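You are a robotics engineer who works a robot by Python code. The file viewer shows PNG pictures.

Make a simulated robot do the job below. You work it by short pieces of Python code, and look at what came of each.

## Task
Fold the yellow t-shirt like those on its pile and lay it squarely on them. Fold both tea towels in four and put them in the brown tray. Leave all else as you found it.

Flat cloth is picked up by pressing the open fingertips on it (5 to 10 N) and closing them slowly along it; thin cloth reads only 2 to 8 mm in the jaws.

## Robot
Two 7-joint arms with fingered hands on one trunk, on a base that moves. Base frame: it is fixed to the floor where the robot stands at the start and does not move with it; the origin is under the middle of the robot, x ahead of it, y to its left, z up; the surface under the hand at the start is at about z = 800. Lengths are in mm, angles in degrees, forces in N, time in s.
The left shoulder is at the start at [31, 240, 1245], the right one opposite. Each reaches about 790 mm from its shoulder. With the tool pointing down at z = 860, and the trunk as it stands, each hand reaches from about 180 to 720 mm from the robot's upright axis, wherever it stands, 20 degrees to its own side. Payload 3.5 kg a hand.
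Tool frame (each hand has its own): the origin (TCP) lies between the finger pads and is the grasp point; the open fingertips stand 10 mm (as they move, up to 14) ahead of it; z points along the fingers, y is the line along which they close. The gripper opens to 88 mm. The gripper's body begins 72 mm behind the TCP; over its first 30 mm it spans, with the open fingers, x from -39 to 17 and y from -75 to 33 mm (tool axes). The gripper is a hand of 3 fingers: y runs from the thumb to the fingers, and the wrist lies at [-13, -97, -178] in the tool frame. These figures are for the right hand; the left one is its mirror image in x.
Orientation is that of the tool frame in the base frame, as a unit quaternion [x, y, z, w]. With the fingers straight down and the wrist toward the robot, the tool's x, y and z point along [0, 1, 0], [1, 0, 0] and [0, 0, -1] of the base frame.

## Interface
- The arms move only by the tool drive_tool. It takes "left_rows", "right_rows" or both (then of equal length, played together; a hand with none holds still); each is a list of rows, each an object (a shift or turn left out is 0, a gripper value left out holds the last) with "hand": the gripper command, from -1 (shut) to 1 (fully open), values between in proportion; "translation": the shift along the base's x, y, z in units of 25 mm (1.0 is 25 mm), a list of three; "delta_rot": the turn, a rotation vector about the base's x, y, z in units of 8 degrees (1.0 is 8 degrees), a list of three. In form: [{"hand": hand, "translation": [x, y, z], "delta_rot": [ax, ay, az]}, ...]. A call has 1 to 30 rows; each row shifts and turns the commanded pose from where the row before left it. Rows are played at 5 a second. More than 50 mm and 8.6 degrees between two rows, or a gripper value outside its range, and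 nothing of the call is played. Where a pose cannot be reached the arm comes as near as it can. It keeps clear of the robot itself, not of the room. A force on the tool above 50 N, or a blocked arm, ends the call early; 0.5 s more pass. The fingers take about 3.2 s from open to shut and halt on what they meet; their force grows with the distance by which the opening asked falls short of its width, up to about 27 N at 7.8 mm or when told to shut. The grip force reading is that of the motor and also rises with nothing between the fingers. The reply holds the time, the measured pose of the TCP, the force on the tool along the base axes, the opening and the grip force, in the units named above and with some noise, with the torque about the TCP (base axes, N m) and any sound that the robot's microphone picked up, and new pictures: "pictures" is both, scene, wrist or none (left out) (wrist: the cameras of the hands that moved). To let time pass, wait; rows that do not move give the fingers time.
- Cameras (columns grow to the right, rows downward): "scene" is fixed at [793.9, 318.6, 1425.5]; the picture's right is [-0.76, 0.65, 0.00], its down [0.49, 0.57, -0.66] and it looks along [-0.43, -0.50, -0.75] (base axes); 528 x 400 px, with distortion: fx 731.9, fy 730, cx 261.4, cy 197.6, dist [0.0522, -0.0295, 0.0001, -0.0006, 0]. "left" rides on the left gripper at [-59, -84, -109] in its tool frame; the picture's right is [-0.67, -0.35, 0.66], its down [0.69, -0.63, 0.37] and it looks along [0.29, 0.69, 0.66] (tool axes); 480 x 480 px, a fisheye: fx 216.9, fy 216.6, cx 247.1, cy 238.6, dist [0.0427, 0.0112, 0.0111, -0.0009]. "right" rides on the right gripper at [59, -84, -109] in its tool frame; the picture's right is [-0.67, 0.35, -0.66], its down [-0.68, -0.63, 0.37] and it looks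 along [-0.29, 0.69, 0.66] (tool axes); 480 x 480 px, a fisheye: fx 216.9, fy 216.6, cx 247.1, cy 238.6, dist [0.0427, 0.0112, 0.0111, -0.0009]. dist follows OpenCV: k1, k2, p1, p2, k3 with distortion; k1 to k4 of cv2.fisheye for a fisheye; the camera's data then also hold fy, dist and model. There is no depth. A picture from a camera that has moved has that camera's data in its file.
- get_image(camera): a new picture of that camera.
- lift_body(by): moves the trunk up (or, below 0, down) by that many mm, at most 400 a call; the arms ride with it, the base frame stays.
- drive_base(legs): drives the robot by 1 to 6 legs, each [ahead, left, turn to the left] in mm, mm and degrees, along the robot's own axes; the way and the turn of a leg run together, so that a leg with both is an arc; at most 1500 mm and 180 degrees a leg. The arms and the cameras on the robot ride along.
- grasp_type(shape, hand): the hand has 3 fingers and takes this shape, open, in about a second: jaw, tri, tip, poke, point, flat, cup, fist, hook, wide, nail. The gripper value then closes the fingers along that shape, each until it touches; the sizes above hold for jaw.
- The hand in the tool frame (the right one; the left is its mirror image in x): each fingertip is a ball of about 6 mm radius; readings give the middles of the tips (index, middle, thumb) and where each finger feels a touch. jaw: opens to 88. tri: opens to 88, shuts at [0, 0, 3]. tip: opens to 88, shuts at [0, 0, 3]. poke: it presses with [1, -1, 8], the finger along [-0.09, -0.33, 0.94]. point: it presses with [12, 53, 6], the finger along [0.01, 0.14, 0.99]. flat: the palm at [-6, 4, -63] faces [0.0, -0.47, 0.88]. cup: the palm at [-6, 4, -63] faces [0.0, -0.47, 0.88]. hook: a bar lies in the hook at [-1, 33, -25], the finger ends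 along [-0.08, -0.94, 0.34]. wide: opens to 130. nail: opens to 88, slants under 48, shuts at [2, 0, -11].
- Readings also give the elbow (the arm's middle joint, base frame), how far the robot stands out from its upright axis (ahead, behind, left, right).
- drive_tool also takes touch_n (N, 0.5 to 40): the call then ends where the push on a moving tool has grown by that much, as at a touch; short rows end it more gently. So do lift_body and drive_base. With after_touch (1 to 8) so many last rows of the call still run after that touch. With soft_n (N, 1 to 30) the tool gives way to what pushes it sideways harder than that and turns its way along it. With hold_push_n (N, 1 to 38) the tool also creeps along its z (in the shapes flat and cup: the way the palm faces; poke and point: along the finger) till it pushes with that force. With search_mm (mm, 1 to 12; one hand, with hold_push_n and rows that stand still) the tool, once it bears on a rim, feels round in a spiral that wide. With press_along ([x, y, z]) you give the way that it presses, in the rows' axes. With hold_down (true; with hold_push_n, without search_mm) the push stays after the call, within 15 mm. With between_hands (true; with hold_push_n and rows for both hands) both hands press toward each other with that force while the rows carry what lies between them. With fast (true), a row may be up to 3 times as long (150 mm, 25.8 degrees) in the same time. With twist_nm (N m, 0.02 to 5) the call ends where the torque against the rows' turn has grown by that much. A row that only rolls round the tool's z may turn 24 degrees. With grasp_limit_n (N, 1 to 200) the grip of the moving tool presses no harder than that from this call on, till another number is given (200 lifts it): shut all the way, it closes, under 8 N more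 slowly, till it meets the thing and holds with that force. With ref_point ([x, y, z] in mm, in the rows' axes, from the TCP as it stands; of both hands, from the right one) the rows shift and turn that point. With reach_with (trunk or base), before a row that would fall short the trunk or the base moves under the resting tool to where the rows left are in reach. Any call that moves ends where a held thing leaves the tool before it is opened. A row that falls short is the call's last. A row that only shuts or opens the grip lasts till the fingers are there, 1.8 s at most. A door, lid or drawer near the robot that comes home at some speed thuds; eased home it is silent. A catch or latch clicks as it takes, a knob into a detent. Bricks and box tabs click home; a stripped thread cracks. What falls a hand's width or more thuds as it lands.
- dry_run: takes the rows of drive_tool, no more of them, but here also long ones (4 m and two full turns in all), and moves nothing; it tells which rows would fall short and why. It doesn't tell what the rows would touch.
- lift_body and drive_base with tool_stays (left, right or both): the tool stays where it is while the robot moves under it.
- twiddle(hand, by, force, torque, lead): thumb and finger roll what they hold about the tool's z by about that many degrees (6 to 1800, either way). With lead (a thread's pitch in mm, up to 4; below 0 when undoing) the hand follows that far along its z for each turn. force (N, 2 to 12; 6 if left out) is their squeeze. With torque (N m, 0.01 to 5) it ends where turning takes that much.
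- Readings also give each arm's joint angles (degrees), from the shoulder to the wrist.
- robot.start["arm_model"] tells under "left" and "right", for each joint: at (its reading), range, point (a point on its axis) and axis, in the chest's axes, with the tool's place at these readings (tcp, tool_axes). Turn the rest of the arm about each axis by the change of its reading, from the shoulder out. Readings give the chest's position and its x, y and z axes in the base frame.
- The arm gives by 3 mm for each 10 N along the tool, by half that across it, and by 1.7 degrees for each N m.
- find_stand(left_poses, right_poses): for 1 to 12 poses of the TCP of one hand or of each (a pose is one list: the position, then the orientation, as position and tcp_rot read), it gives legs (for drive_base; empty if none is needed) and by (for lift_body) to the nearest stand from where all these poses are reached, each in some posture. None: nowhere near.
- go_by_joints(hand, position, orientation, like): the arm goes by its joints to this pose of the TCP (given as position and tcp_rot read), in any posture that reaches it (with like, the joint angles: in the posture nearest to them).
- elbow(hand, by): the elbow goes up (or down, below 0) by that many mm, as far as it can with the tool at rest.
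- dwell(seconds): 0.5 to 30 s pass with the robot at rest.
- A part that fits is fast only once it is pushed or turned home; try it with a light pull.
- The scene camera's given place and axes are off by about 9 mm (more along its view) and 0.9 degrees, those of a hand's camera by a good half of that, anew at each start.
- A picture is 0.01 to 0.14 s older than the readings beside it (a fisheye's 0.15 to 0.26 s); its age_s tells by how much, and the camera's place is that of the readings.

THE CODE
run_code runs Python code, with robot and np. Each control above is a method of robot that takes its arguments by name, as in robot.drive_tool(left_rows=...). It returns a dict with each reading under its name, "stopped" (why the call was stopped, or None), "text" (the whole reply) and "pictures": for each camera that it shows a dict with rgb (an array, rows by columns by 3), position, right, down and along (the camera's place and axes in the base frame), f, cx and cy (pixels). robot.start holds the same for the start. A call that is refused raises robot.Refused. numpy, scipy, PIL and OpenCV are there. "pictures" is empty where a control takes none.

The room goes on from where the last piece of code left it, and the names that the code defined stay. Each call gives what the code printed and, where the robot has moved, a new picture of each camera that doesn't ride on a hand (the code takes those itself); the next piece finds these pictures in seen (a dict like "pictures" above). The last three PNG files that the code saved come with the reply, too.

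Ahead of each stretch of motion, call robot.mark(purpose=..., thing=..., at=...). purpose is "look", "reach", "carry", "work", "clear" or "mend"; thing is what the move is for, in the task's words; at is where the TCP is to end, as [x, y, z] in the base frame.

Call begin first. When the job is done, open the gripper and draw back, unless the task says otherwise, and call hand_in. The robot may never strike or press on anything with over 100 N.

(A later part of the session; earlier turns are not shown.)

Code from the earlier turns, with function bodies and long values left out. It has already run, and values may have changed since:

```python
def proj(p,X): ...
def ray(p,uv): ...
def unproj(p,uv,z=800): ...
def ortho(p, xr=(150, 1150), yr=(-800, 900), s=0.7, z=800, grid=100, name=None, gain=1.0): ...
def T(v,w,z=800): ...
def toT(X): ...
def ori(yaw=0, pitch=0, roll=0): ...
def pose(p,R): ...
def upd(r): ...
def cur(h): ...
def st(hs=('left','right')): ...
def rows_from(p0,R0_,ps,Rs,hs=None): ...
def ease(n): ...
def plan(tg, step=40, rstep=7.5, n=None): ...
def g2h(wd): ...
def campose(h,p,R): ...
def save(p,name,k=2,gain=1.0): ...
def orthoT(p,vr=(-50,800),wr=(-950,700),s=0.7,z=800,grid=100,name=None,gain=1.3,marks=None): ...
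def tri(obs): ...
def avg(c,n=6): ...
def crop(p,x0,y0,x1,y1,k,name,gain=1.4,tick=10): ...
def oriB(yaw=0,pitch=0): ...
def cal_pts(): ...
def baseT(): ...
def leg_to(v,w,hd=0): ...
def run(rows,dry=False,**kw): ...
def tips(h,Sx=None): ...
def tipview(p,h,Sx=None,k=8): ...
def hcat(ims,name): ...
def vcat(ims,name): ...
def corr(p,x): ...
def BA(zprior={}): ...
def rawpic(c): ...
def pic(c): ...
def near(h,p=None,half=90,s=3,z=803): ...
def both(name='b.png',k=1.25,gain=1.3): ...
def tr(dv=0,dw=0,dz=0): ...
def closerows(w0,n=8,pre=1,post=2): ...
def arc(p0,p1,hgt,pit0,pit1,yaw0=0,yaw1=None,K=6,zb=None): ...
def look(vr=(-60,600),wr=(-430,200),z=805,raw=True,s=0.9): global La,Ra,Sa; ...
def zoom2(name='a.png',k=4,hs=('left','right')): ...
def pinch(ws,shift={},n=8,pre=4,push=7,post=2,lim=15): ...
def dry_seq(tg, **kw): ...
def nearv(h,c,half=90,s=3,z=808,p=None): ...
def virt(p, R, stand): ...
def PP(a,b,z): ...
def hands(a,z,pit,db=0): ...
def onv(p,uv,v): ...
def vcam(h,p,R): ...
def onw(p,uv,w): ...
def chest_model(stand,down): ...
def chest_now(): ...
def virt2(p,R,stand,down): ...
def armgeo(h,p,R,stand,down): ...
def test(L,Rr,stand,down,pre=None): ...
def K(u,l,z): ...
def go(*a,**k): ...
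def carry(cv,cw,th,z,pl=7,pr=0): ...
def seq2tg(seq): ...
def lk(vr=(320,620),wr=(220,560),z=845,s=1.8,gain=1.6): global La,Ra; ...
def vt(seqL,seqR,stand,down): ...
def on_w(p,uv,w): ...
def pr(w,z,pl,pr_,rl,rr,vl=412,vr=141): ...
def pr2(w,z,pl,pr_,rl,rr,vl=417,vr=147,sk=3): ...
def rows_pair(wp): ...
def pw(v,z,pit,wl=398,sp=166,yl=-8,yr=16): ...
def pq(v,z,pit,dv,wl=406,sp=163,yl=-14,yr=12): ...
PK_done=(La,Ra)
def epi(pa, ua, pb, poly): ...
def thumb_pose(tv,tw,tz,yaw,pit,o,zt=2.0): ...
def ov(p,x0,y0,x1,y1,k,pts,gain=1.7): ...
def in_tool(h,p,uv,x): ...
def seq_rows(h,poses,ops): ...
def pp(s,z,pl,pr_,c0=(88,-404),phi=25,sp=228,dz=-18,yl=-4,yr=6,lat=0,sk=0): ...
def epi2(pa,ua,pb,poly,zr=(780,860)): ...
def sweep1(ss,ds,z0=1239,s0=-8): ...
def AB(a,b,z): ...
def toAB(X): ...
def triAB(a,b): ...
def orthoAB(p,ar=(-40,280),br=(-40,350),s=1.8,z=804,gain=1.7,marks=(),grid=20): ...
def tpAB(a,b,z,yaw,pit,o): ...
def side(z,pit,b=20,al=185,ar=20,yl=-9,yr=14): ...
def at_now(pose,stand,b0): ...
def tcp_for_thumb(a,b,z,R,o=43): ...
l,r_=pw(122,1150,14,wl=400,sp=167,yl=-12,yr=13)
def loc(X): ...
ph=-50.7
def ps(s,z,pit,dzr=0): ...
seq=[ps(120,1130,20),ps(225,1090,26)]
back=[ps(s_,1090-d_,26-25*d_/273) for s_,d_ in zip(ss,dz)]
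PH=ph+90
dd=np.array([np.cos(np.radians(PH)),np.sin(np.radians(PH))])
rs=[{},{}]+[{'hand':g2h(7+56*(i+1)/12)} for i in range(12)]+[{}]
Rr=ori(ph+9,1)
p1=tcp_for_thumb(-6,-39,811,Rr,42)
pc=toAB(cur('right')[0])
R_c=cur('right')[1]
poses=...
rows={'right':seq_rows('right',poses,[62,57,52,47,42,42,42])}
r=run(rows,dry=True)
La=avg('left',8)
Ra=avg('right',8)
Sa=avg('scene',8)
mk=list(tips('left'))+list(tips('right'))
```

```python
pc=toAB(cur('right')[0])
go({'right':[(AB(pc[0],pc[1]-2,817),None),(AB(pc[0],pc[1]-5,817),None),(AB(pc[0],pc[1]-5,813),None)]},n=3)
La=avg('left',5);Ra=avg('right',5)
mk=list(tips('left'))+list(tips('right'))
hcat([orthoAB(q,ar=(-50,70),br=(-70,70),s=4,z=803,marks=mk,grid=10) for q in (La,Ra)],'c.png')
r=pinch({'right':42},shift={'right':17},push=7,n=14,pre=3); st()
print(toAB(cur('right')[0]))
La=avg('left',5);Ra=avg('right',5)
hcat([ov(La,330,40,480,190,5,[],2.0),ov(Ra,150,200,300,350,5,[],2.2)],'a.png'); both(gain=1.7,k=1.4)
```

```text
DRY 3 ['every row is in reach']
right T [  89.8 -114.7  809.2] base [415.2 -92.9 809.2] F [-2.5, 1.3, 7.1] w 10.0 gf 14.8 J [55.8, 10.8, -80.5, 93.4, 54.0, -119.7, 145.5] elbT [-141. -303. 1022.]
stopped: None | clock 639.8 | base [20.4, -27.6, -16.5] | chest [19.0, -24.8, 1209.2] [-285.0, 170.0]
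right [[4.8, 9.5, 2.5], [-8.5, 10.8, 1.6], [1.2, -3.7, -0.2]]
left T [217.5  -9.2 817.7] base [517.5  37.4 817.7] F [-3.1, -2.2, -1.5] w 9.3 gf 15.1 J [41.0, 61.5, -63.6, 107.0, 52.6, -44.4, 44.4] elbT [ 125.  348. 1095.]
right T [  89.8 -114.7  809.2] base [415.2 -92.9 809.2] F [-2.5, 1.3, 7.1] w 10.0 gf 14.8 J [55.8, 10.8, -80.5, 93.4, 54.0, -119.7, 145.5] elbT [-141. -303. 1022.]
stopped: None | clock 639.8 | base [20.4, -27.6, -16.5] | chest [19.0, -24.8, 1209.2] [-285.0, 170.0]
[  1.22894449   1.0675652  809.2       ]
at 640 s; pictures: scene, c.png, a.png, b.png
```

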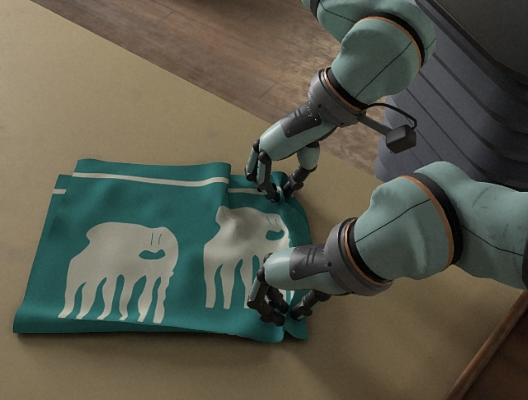

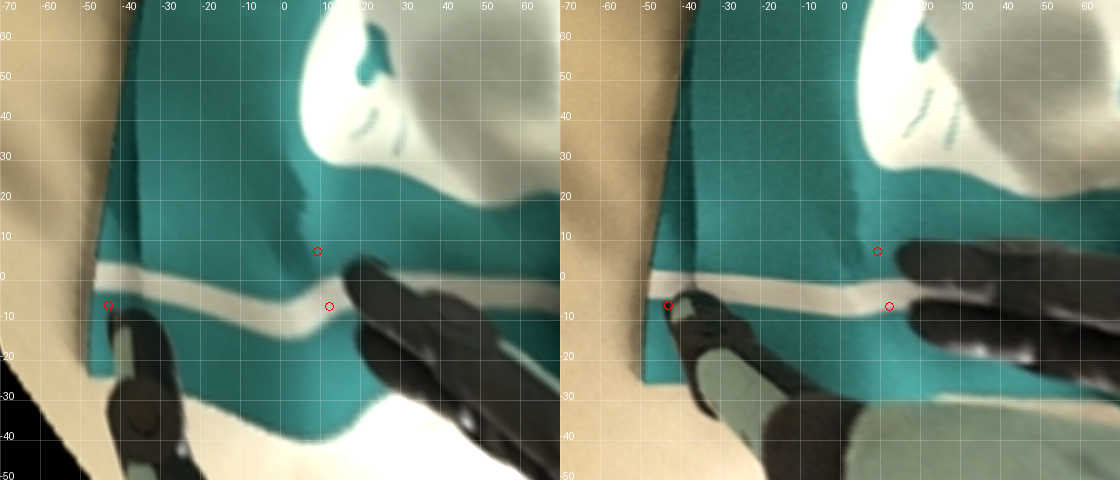

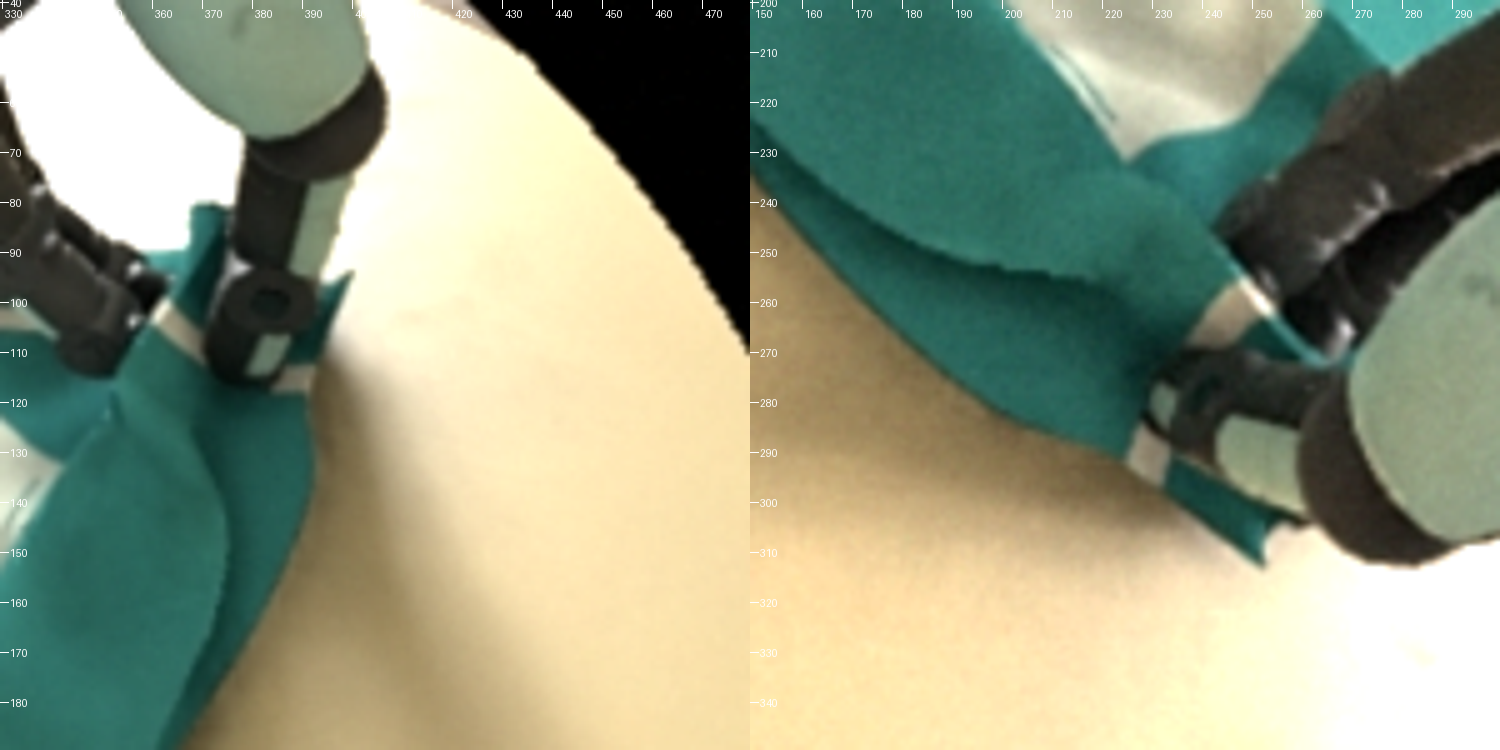

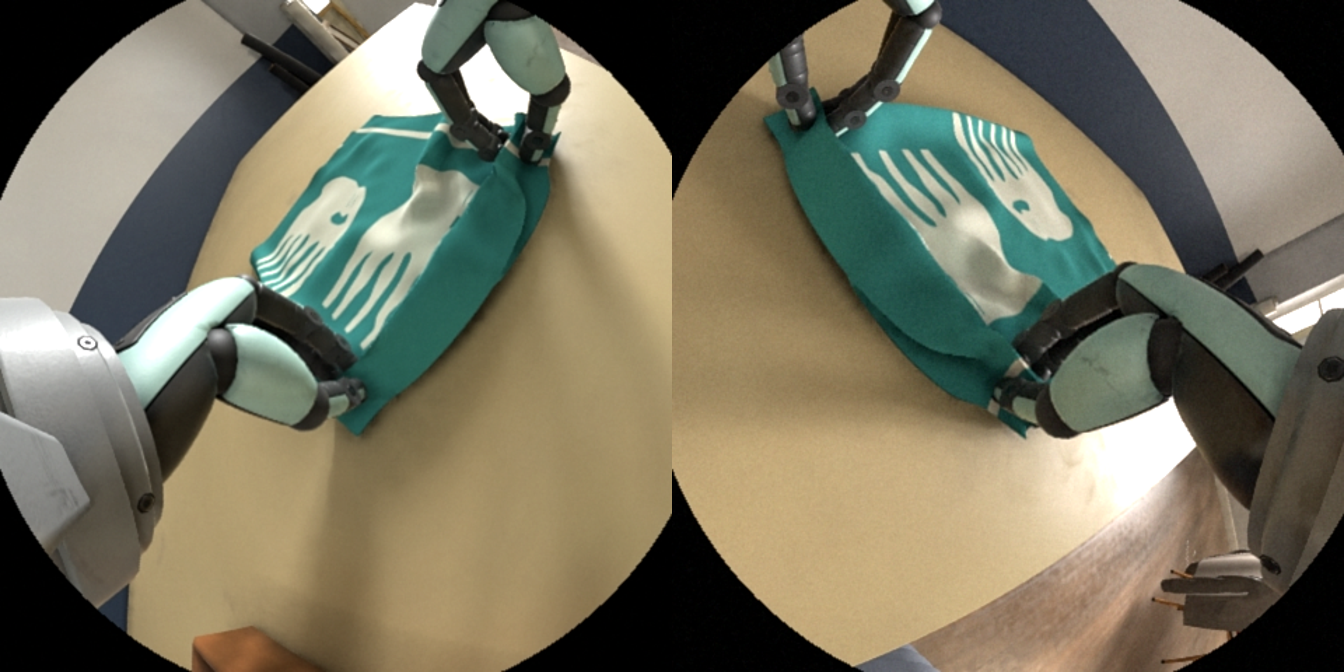

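```python
robot.mark(purpose='carry',thing='teal tea towel',at=[float(a) for a in l[0]])
sq=[ps(-68,838,3),ps(-38,905,9),ps(5,1020,14),ps(0,1150,14)]
sq[0]=(sq[0][0],(sq[0][1][0],ori(ph+10,3)))
go({'left':[a for a,b in sq],'right':[b for a,b in sq]},step=22)
upd(robot.dwell(seconds=0.8)); st()
La=avg('left',8);Ra=avg('right',8);Sa=avg('scene',4); both(gain=1.7,k=1.5)
hcat([ov(La,330,180,470,350,5,[],2.0),ov(Ra,40,230,200,385,5,[],2.6)],'a.png')
```

```text
DRY 17 ['every row is in reach']
left T [ 263.3  -64.9 1148.9] base [ 574.1   -7.3 1148.9] F [-3.4, -0.8, -3.2] w 6.8 gf 14.7 J [74.3, 75.7, -51.8, 114.0, 93.9, -61.6, 44.6] elbT [ 154.  341. 1250.]
right T [ 135.  -171.7 1147.5] base [ 471.5 -139.  1147.5] F [-0.7, 1.2, -0.9] w 9.8 gf 14.8 J [98.7, 30.1, -66.3, 111.1, 103.6, -139.9, 154.4] elbT [ -94. -362. 1272.]
stopped: None | clock 645.2 | base [20.4, -27.6, -16.5] | chest [20.4, -25.4, 1210.2] [-285.0, 170.0]
at 645 s; pictures: scene, b.png, a.png
```

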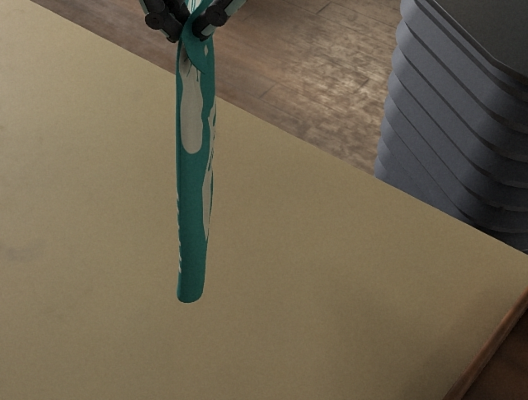

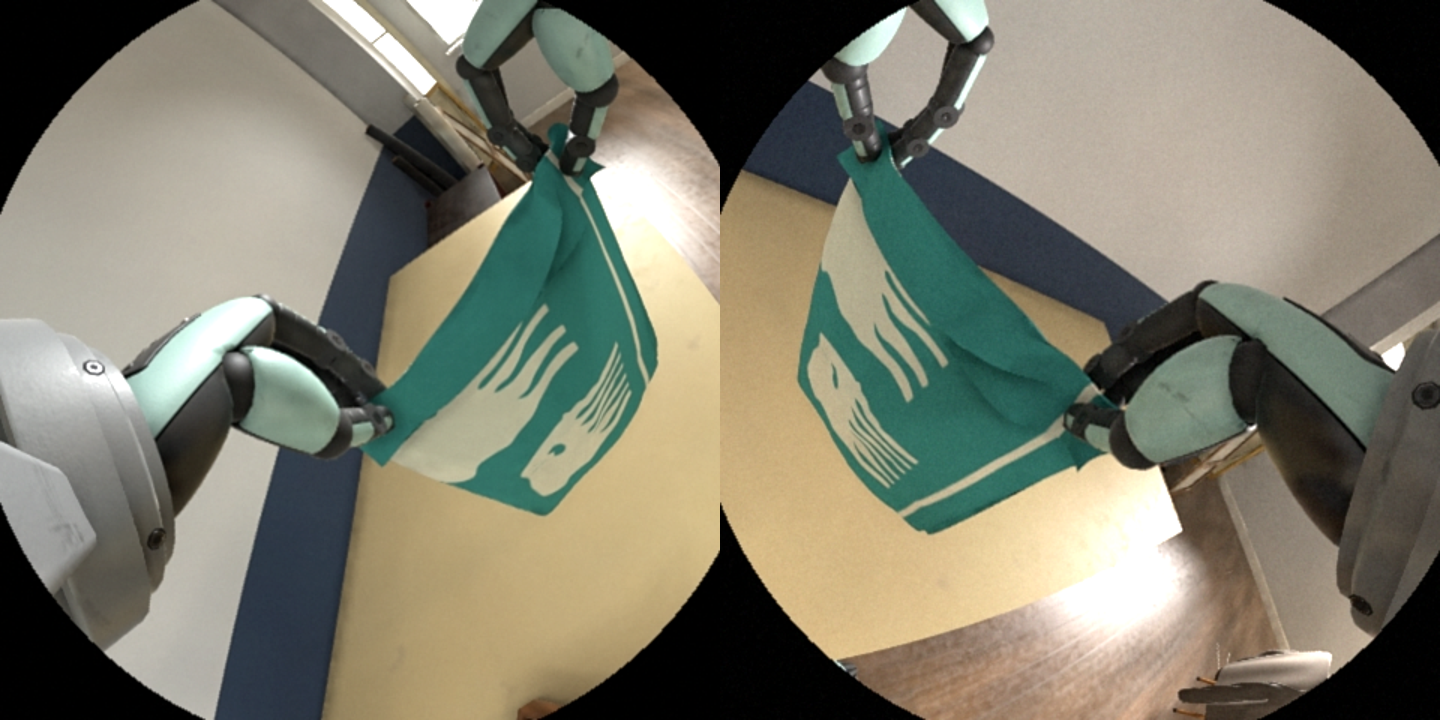

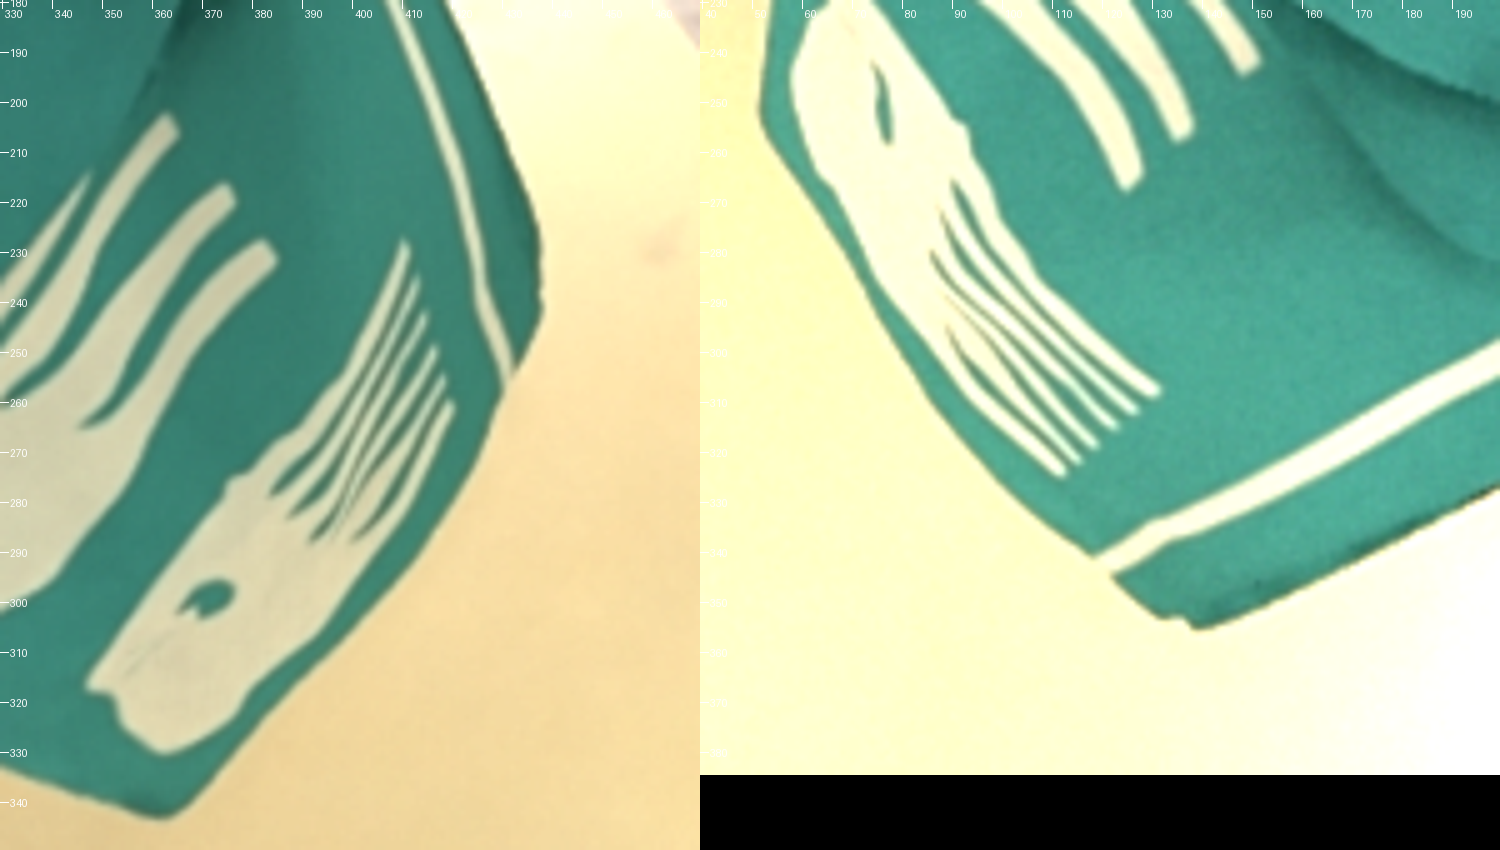

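```python
robot.mark(purpose='carry',thing='teal tea towel',at=[float(a) for a in T(122,388,1150)])
upd(robot.drive_base(legs=[leg_to(-300,26,22)])); print(baseT())
upd(robot.dwell(seconds=0.8)); st()
La=avg('left',8);Ra=avg('right',8); both(gain=1.7,k=1.5)
hcat([orthoT(q,vr=(20,380),wr=(120,540),s=1.7,z=828,grid=20,gain=1.7) for q in (La,Ra)],'a.png')
hcat([orthoT(q,vr=(60,360),wr=(150,510),s=1.9,z=822,grid=20,gain=1.7) for q in PK_done],'c.png')
```

```text
(np.float64(-299.92617535932885), np.float64(26.092323283393892), np.float64(22.999999999999996))
left T [ 114.6  392.7 1149.3] base [ 331.3  408.1 1149.3] F [-2.0, -1.5, -2.1] w 6.8 gf 15.0 J [74.4, 75.7, -51.8, 114.0, 93.9, -61.6, 44.6] elbT [-272.  557. 1251.]
right T [ 119.7  226.  1147.6] base [ 371.8  246.3 1147.6] F [-1.4, 0.0, 1.5] w 8.4 gf 15.2 J [98.7, 30.1, -66.3, 111.1, 103.6, -139.9, 154.4] elbT [ 129.  -72. 1272.]
stopped: None | clock 649.1 | base [4.4, -38.4, 35.3] | chest [4.2, -38.8, 1210.2] [-286.0, 169.0]
at 649 s; pictures: scene, b.png, a.png, c.png
```

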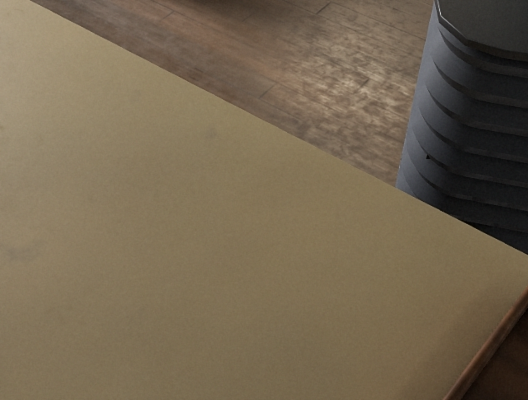

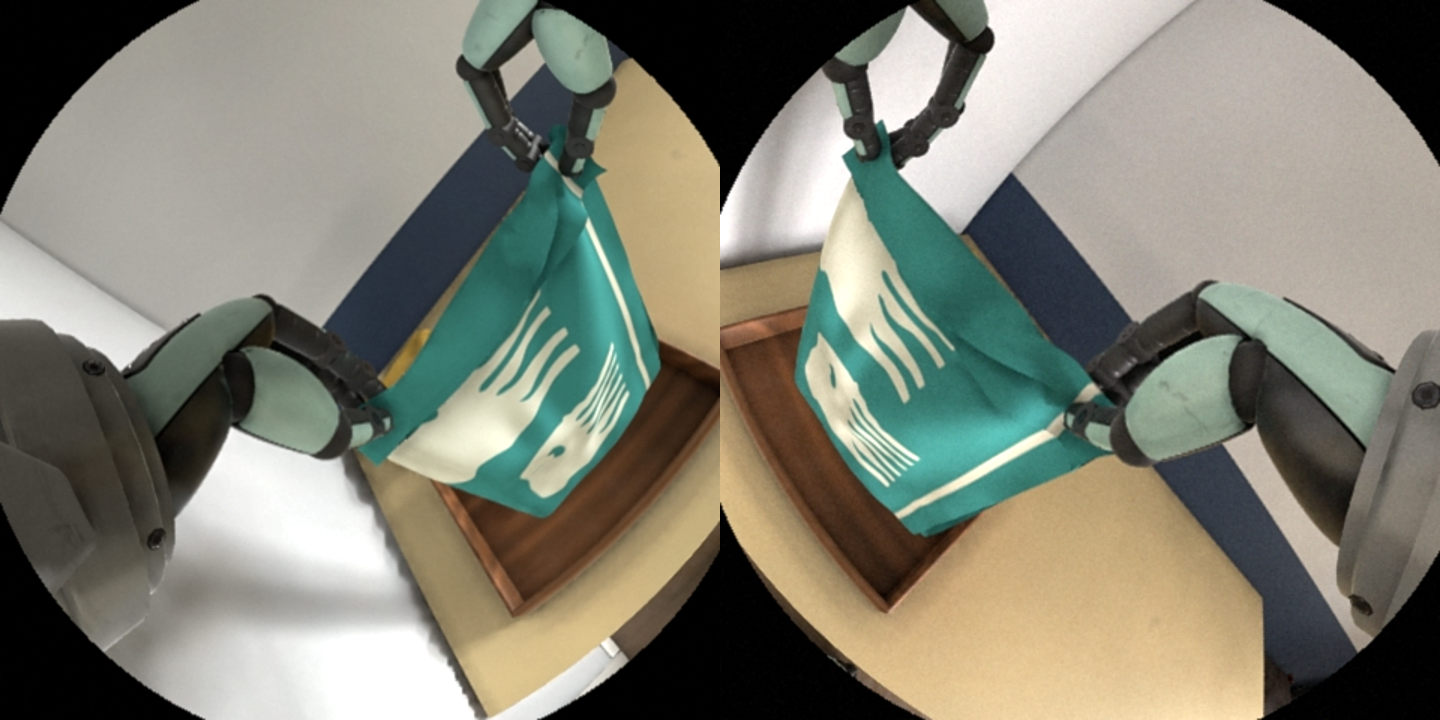

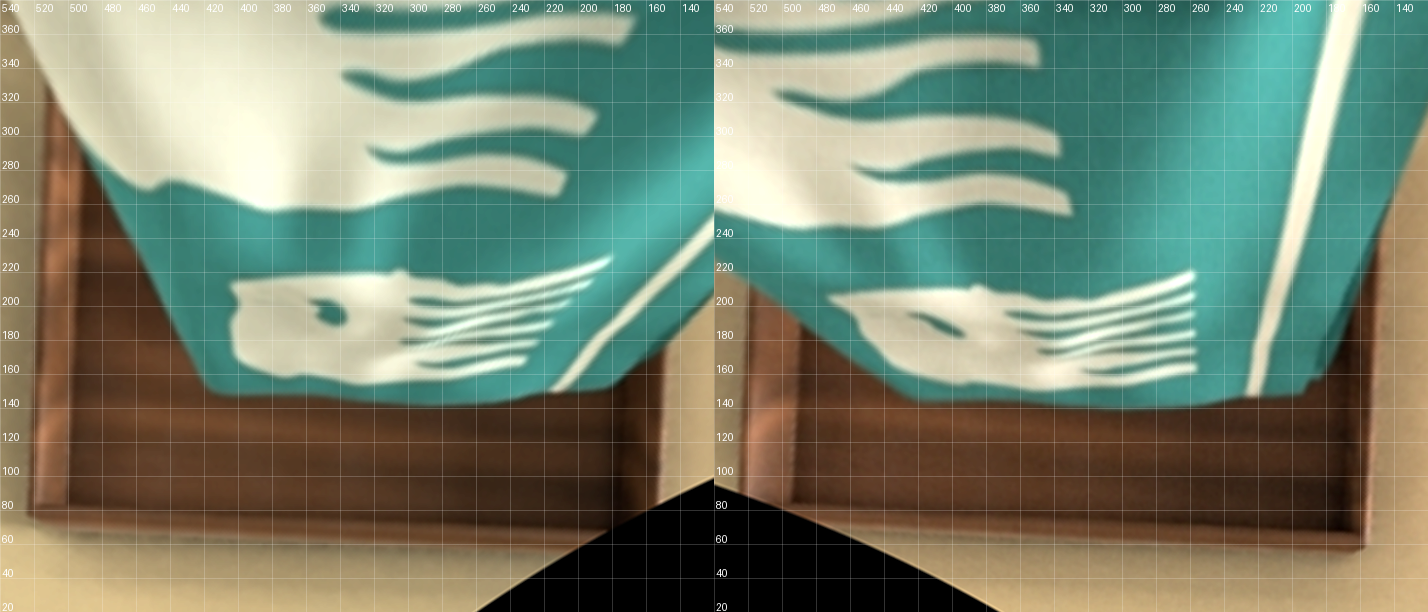

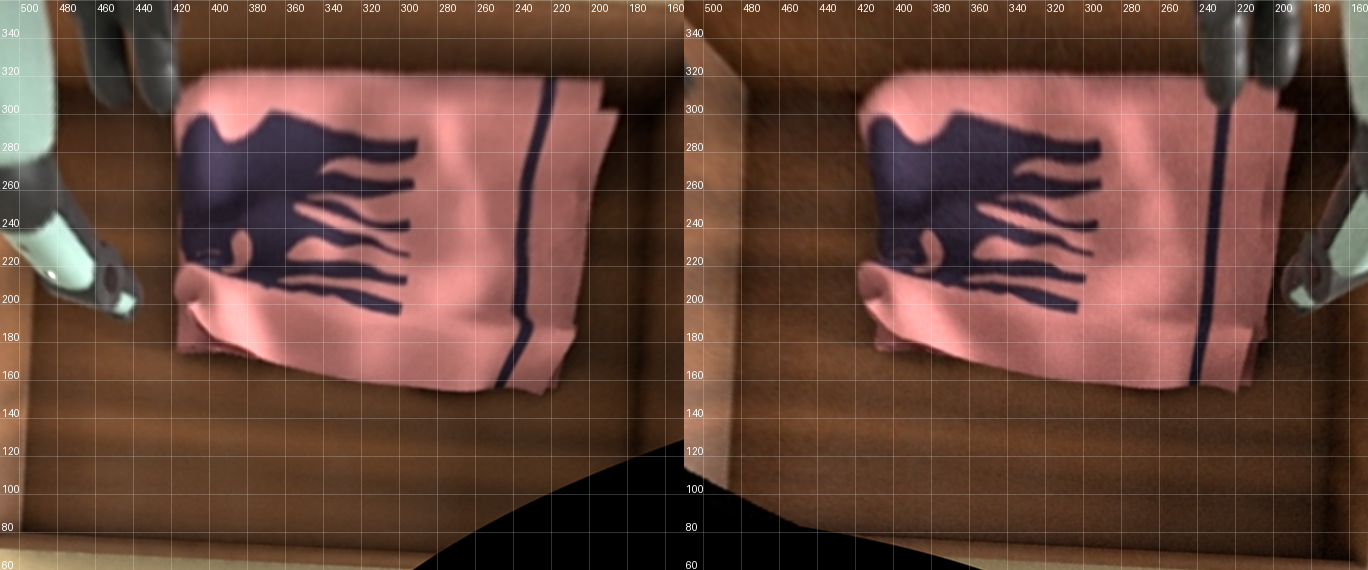

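```python
def pt(v,z,pit,dv=9,wl=393,sp=166,yl=-14,yr=11): return (T(v+dv/2,wl,z),ori(yl,pit)),(T(v-dv/2,wl-sp,z),ori(yr,pit))
l,r_=pt(107,1106,12)
robot.mark(purpose='carry',thing='teal tea towel',at=[float(a) for a in l[0]])
go({'left':[l],'right':[r_]},n=6)
upd(robot.dwell(seconds=0.8)); st()
La=avg('left',6);Ra=avg('right',6); both(gain=1.7,k=1.3)
hcat([orthoT(q,vr=(40,240),wr=(140,520),s=1.9,z=830,grid=20,gain=1.8) for q in (La,Ra)],'a.png')
vs=[135,173,209,240,264,281,291,295]; zs=[1100,1088,1070,1046,1018,990,965,951]
wp=[pt(v_,z_,12-5*i/7) for i,(v_,z_) in enumerate(zip(vs,zs))]
rows=rows_pair(wp); r=run(rows,dry=True)
```

```text
DRY 6 ['every row is in reach']
left T [ 111.5  392.8 1106. ] base [ 328.3  407.5 1106. ] F [-2.3, -3.5, 0.4] w 6.8 gf 15.1 J [69.5, 74.7, -52.9, 114.0, 91.8, -57.7, 39.3] elbT [-273.  559. 1231.]
right T [ 102.5  227.5 1105.9] base [ 354.7  244.1 1105.9] F [-1.2, -0.8, 1.0] w 8.4 gf 15.0 J [103.6, 28.4, -77.1, 111.4, 103.7, -131.9, 160.9] elbT [ 120.  -58. 1290.]
stopped: None | clock 651.9 | base [4.4, -38.4, 35.3] | chest [4.3, -38.6, 1209.9] [-286.0, 169.0]
DRY 8 ['every row is in reach']
at 652 s; pictures: scene, b.png, a.png
```

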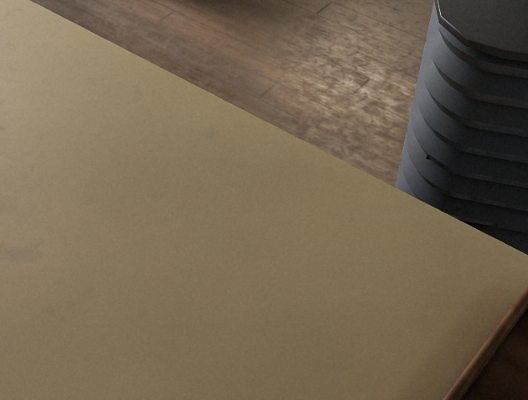

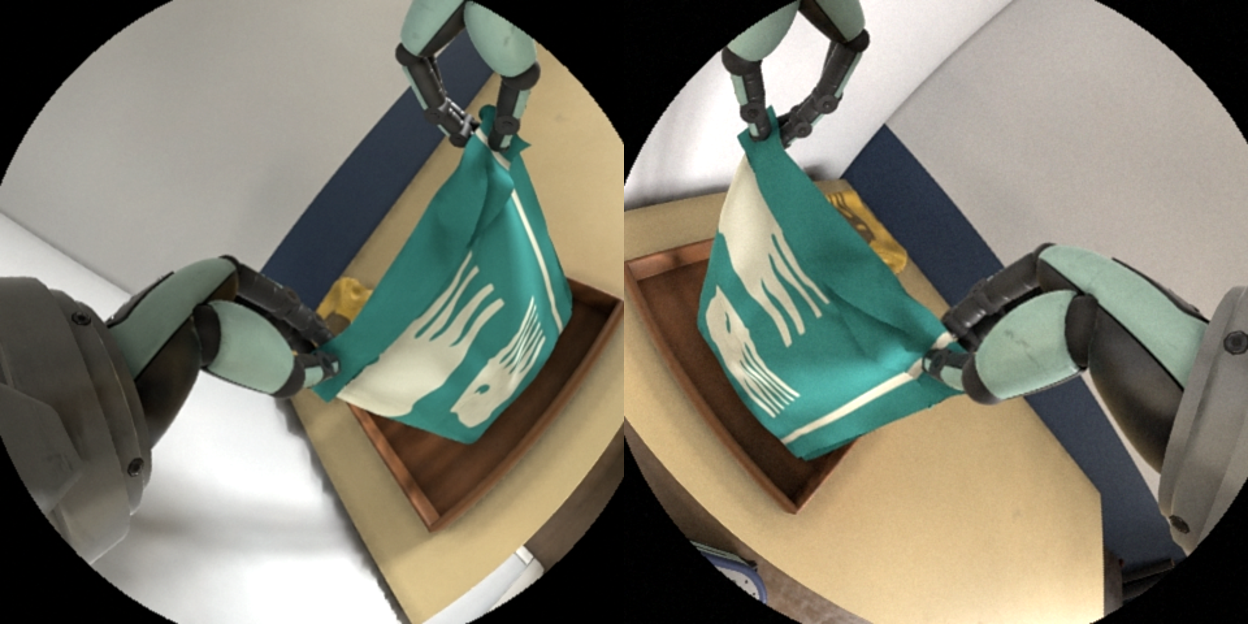

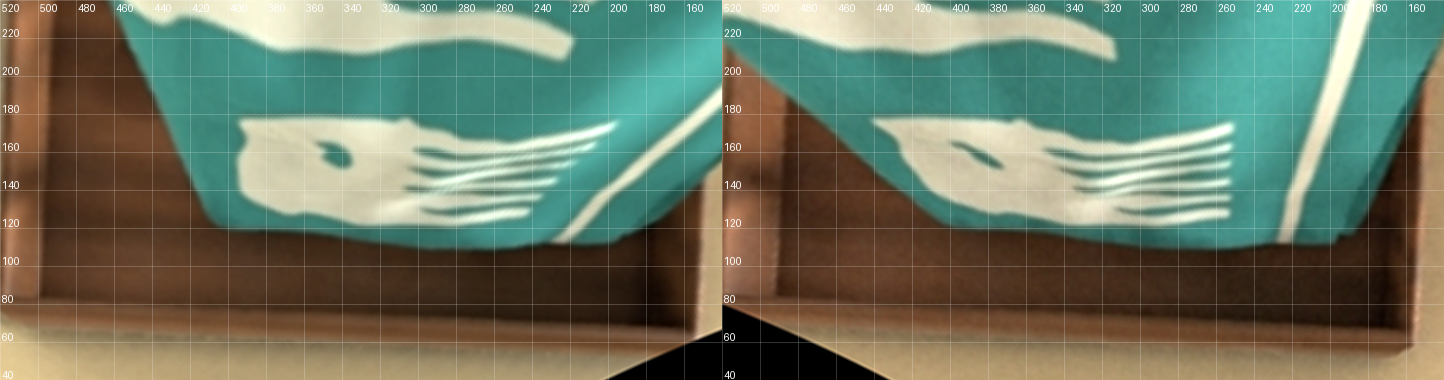

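```python
robot.mark(purpose='work',thing='teal tea towel',at=[float(a) for a in wp[-1][0][0]])
run(rows); st()
La=avg('left',6);Ra=avg('right',6); both(gain=1.8,k=1.4)
hcat([orthoT(q,vr=(60,380),wr=(140,520),s=1.9,z=828,grid=20,gain=1.9) for q in (La,Ra)],'a.png')
```

```text
left T [300.4 393.8 950.9] base [512.6 448.8 950.9] F [-0.6, -4.5, -1.9] w 6.8 gf 14.6 J [73.4, 30.0, -56.9, 47.4, 92.8, -50.6, 0.6] elbT [-101.  432. 1143.]
right T [290.6 225.5 951. ] base [538.9 282.2 951. ] F [-1.1, -0.9, 2.2] w 8.2 gf 15.2 J [78.3, 27.5, -73.6, 76.6, 61.1, -90.0, 110.9] elbT [ 130.  -94. 1156.]
stopped: None | clock 654.5 | base [4.4, -38.4, 35.3] | chest [5.9, -38.8, 1209.9] [-286.0, 169.0]
at 655 s; pictures: scene, b.png, a.png
```

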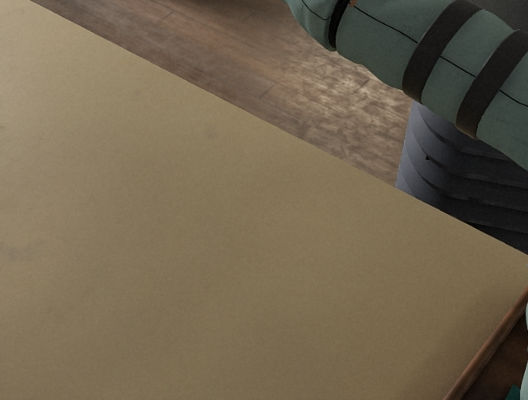

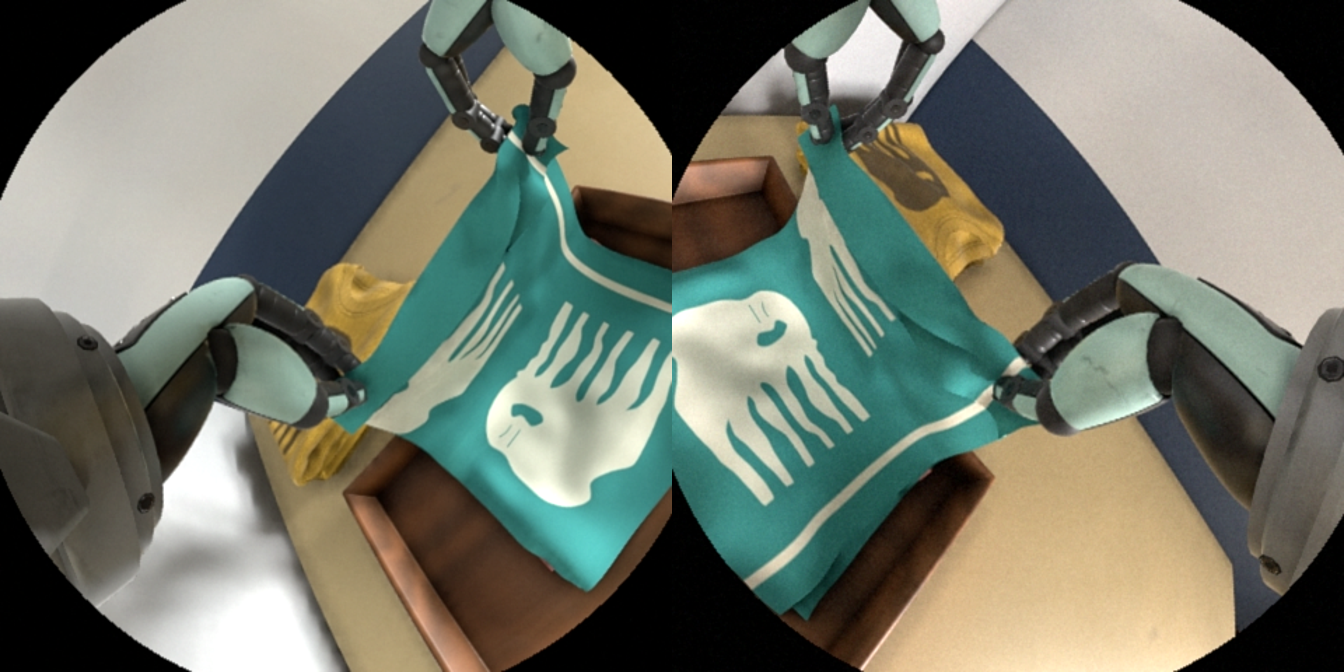

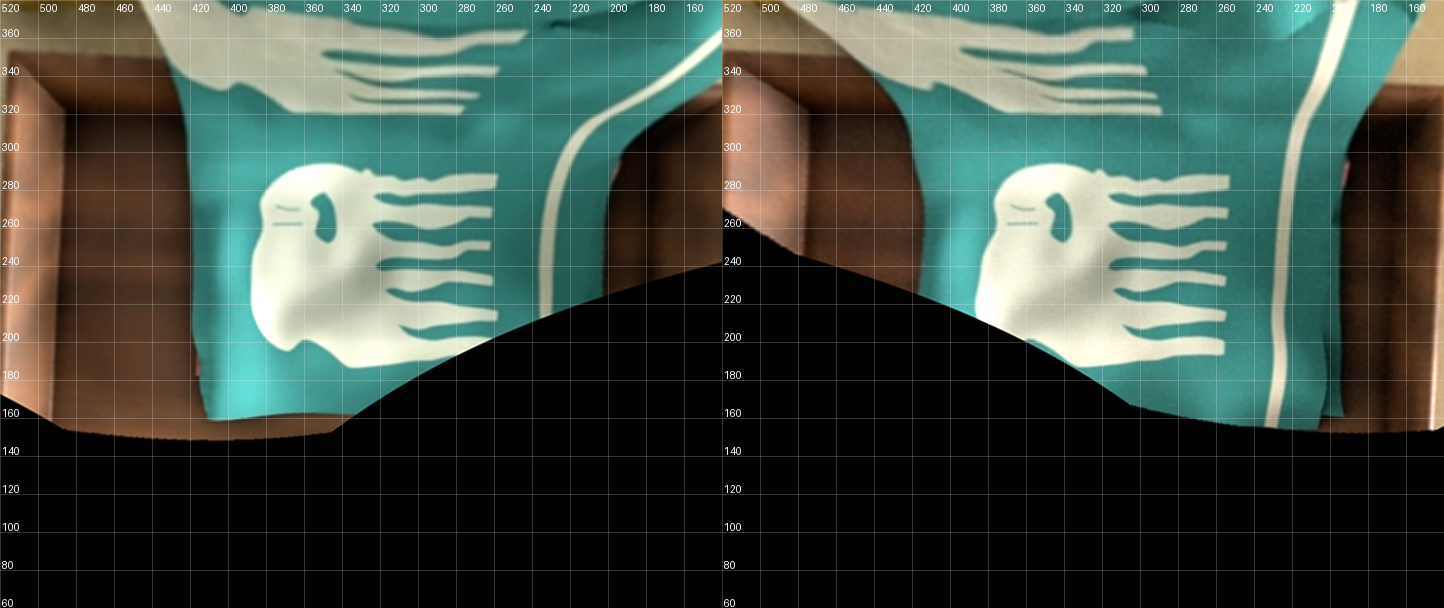

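```python
wp=[pt(272,944,7,dv=8),pt(243,919,6,dv=7),pt(219,886,4,dv=6),pt(207,860,3,dv=6)]
robot.mark(purpose='work',thing='teal tea towel',at=[float(a) for a in T(203,393,836)])
go({'left':[a for a,b in wp],'right':[b for a,b in wp]},step=16)
st()
La=avg('left',6);Ra=avg('right',6); both(gain=1.8,k=1.4)
mk=list(toT(tips('left')))+list(toT(tips('right')))
hcat([orthoT(q,vr=(80,360),wr=(150,480),s=2.2,z=828,grid=20,gain=1.9,marks=mk) for q in (La,Ra)],'a.png')
```

```text
DRY 9 ['every row is in reach']
left T [208.4 392.9 860.5] base [422.9 428.3 860.5] F [-0.8, -2.7, 0.9] w 6.8 gf 15.3 J [60.3, 41.5, -63.3, 71.7, 79.1, -44.8, 16.4] elbT [-169.  484. 1102.]
right T [204.  227.4 859.8] base [453.9 265.6 859.8] F [-0.2, 0.4, 2.8] w 8.2 gf 15.2 J [70.2, 21.9, -78.9, 82.0, 57.0, -95.2, 124.1] elbT [ 110.  -85. 1102.]
stopped: None | clock 656.8 | base [4.4, -38.4, 35.3] | chest [5.2, -38.6, 1209.2] [-286.0, 169.0]
at 657 s; pictures: scene, b.png, a.png
```

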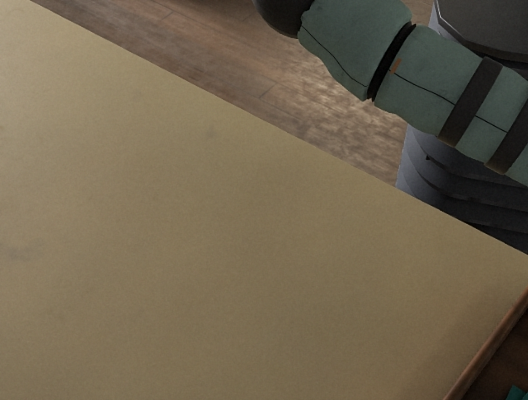

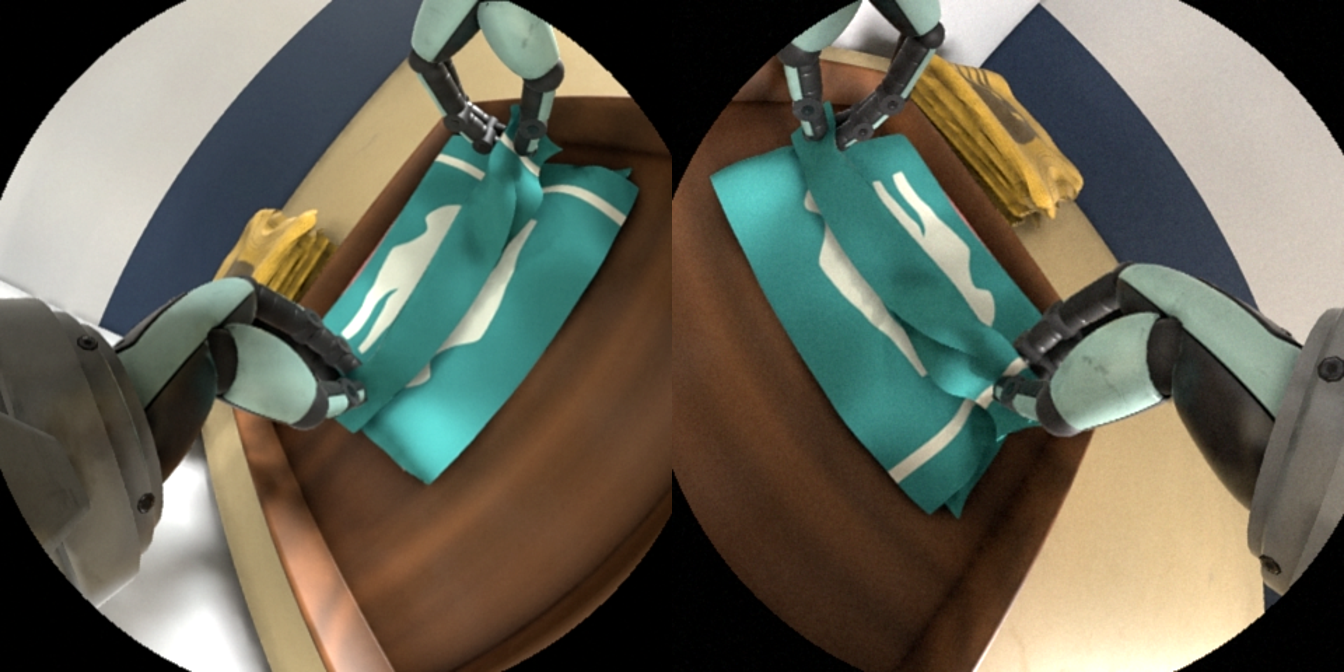

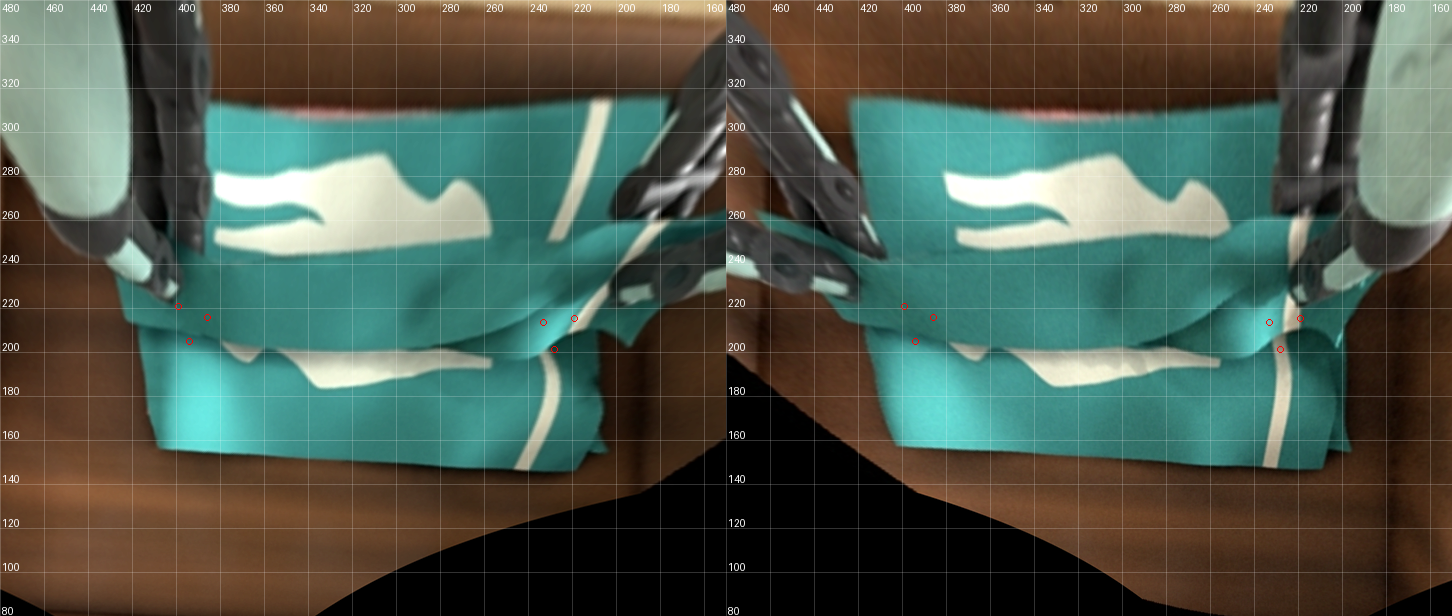

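```python
l1,r1=pt(198,843,2,dv=8,wl=392,sp=165,yl=-13,yr=10); l2,r2=pt(194,829,1,dv=9,wl=392,sp=165,yl=-13,yr=10)
go({'left':[l1,l2],'right':[r1,r2]},n=3)
robot.mark(purpose='clear',thing='teal tea towel',at=[float(a) for a in T(160,400,930)])
rows={}
for h in ('left','right'):
    y=cur(h)[1].apply([0,1,0]);y[2]=0;y/=np.linalg.norm(y)
    rows[h]=[{},{},{},{}]+[{'hand':g2h(8+35*(i+1)/9),'translation':[float(a) for a in -y*15/9/25]} for i in range(9)]+[{}]
run(rows,hold_push_n=5); st()
print(toT(tips('left')).round(0),toT(tips('right')).round(0))
La=avg('left',6);Ra=avg('right',6); both(gain=1.8,k=1.4)
mk=list(toT(tips('left')))+list(toT(tips('right')))
hcat([orthoT(q,vr=(80,360),wr=(150,480),s=2.2,z=824,grid=20,gain=1.9,marks=mk) for q in (La,Ra)],'a.png')
```

```text
DRY 3 ['every row is in reach']
left T [183.8 395.1 828.8] base [398.4 425.2 828.8] F [1.6, -1.9, -1.8] w 42.1 gf 0.1 J [56.9, 42.2, -64.4, 73.6, 74.9, -44.2, 19.6] elbT [-182.  487. 1088.]
right T [175.1 225.  822.5] base [426.2 257.1 822.5] F [-1.2, 1.1, 5.6] w 45.0 gf 0.9 J [66.0, 19.3, -80.2, 81.4, 53.9, -95.0, 127.2] elbT [  97.  -84. 1078.]
stopped: None | clock 661.1 | base [4.4, -38.4, 35.3] | chest [4.4, -39.1, 1209.3] [-286.0, 169.0]
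[[210. 384. 824.]
 [213. 399. 826.]
 [156. 402. 826.]] [[203. 233. 820.]
 [206. 221. 820.]
 [148. 220. 820.]]
at 661 s; pictures: scene, b.png, a.png
```

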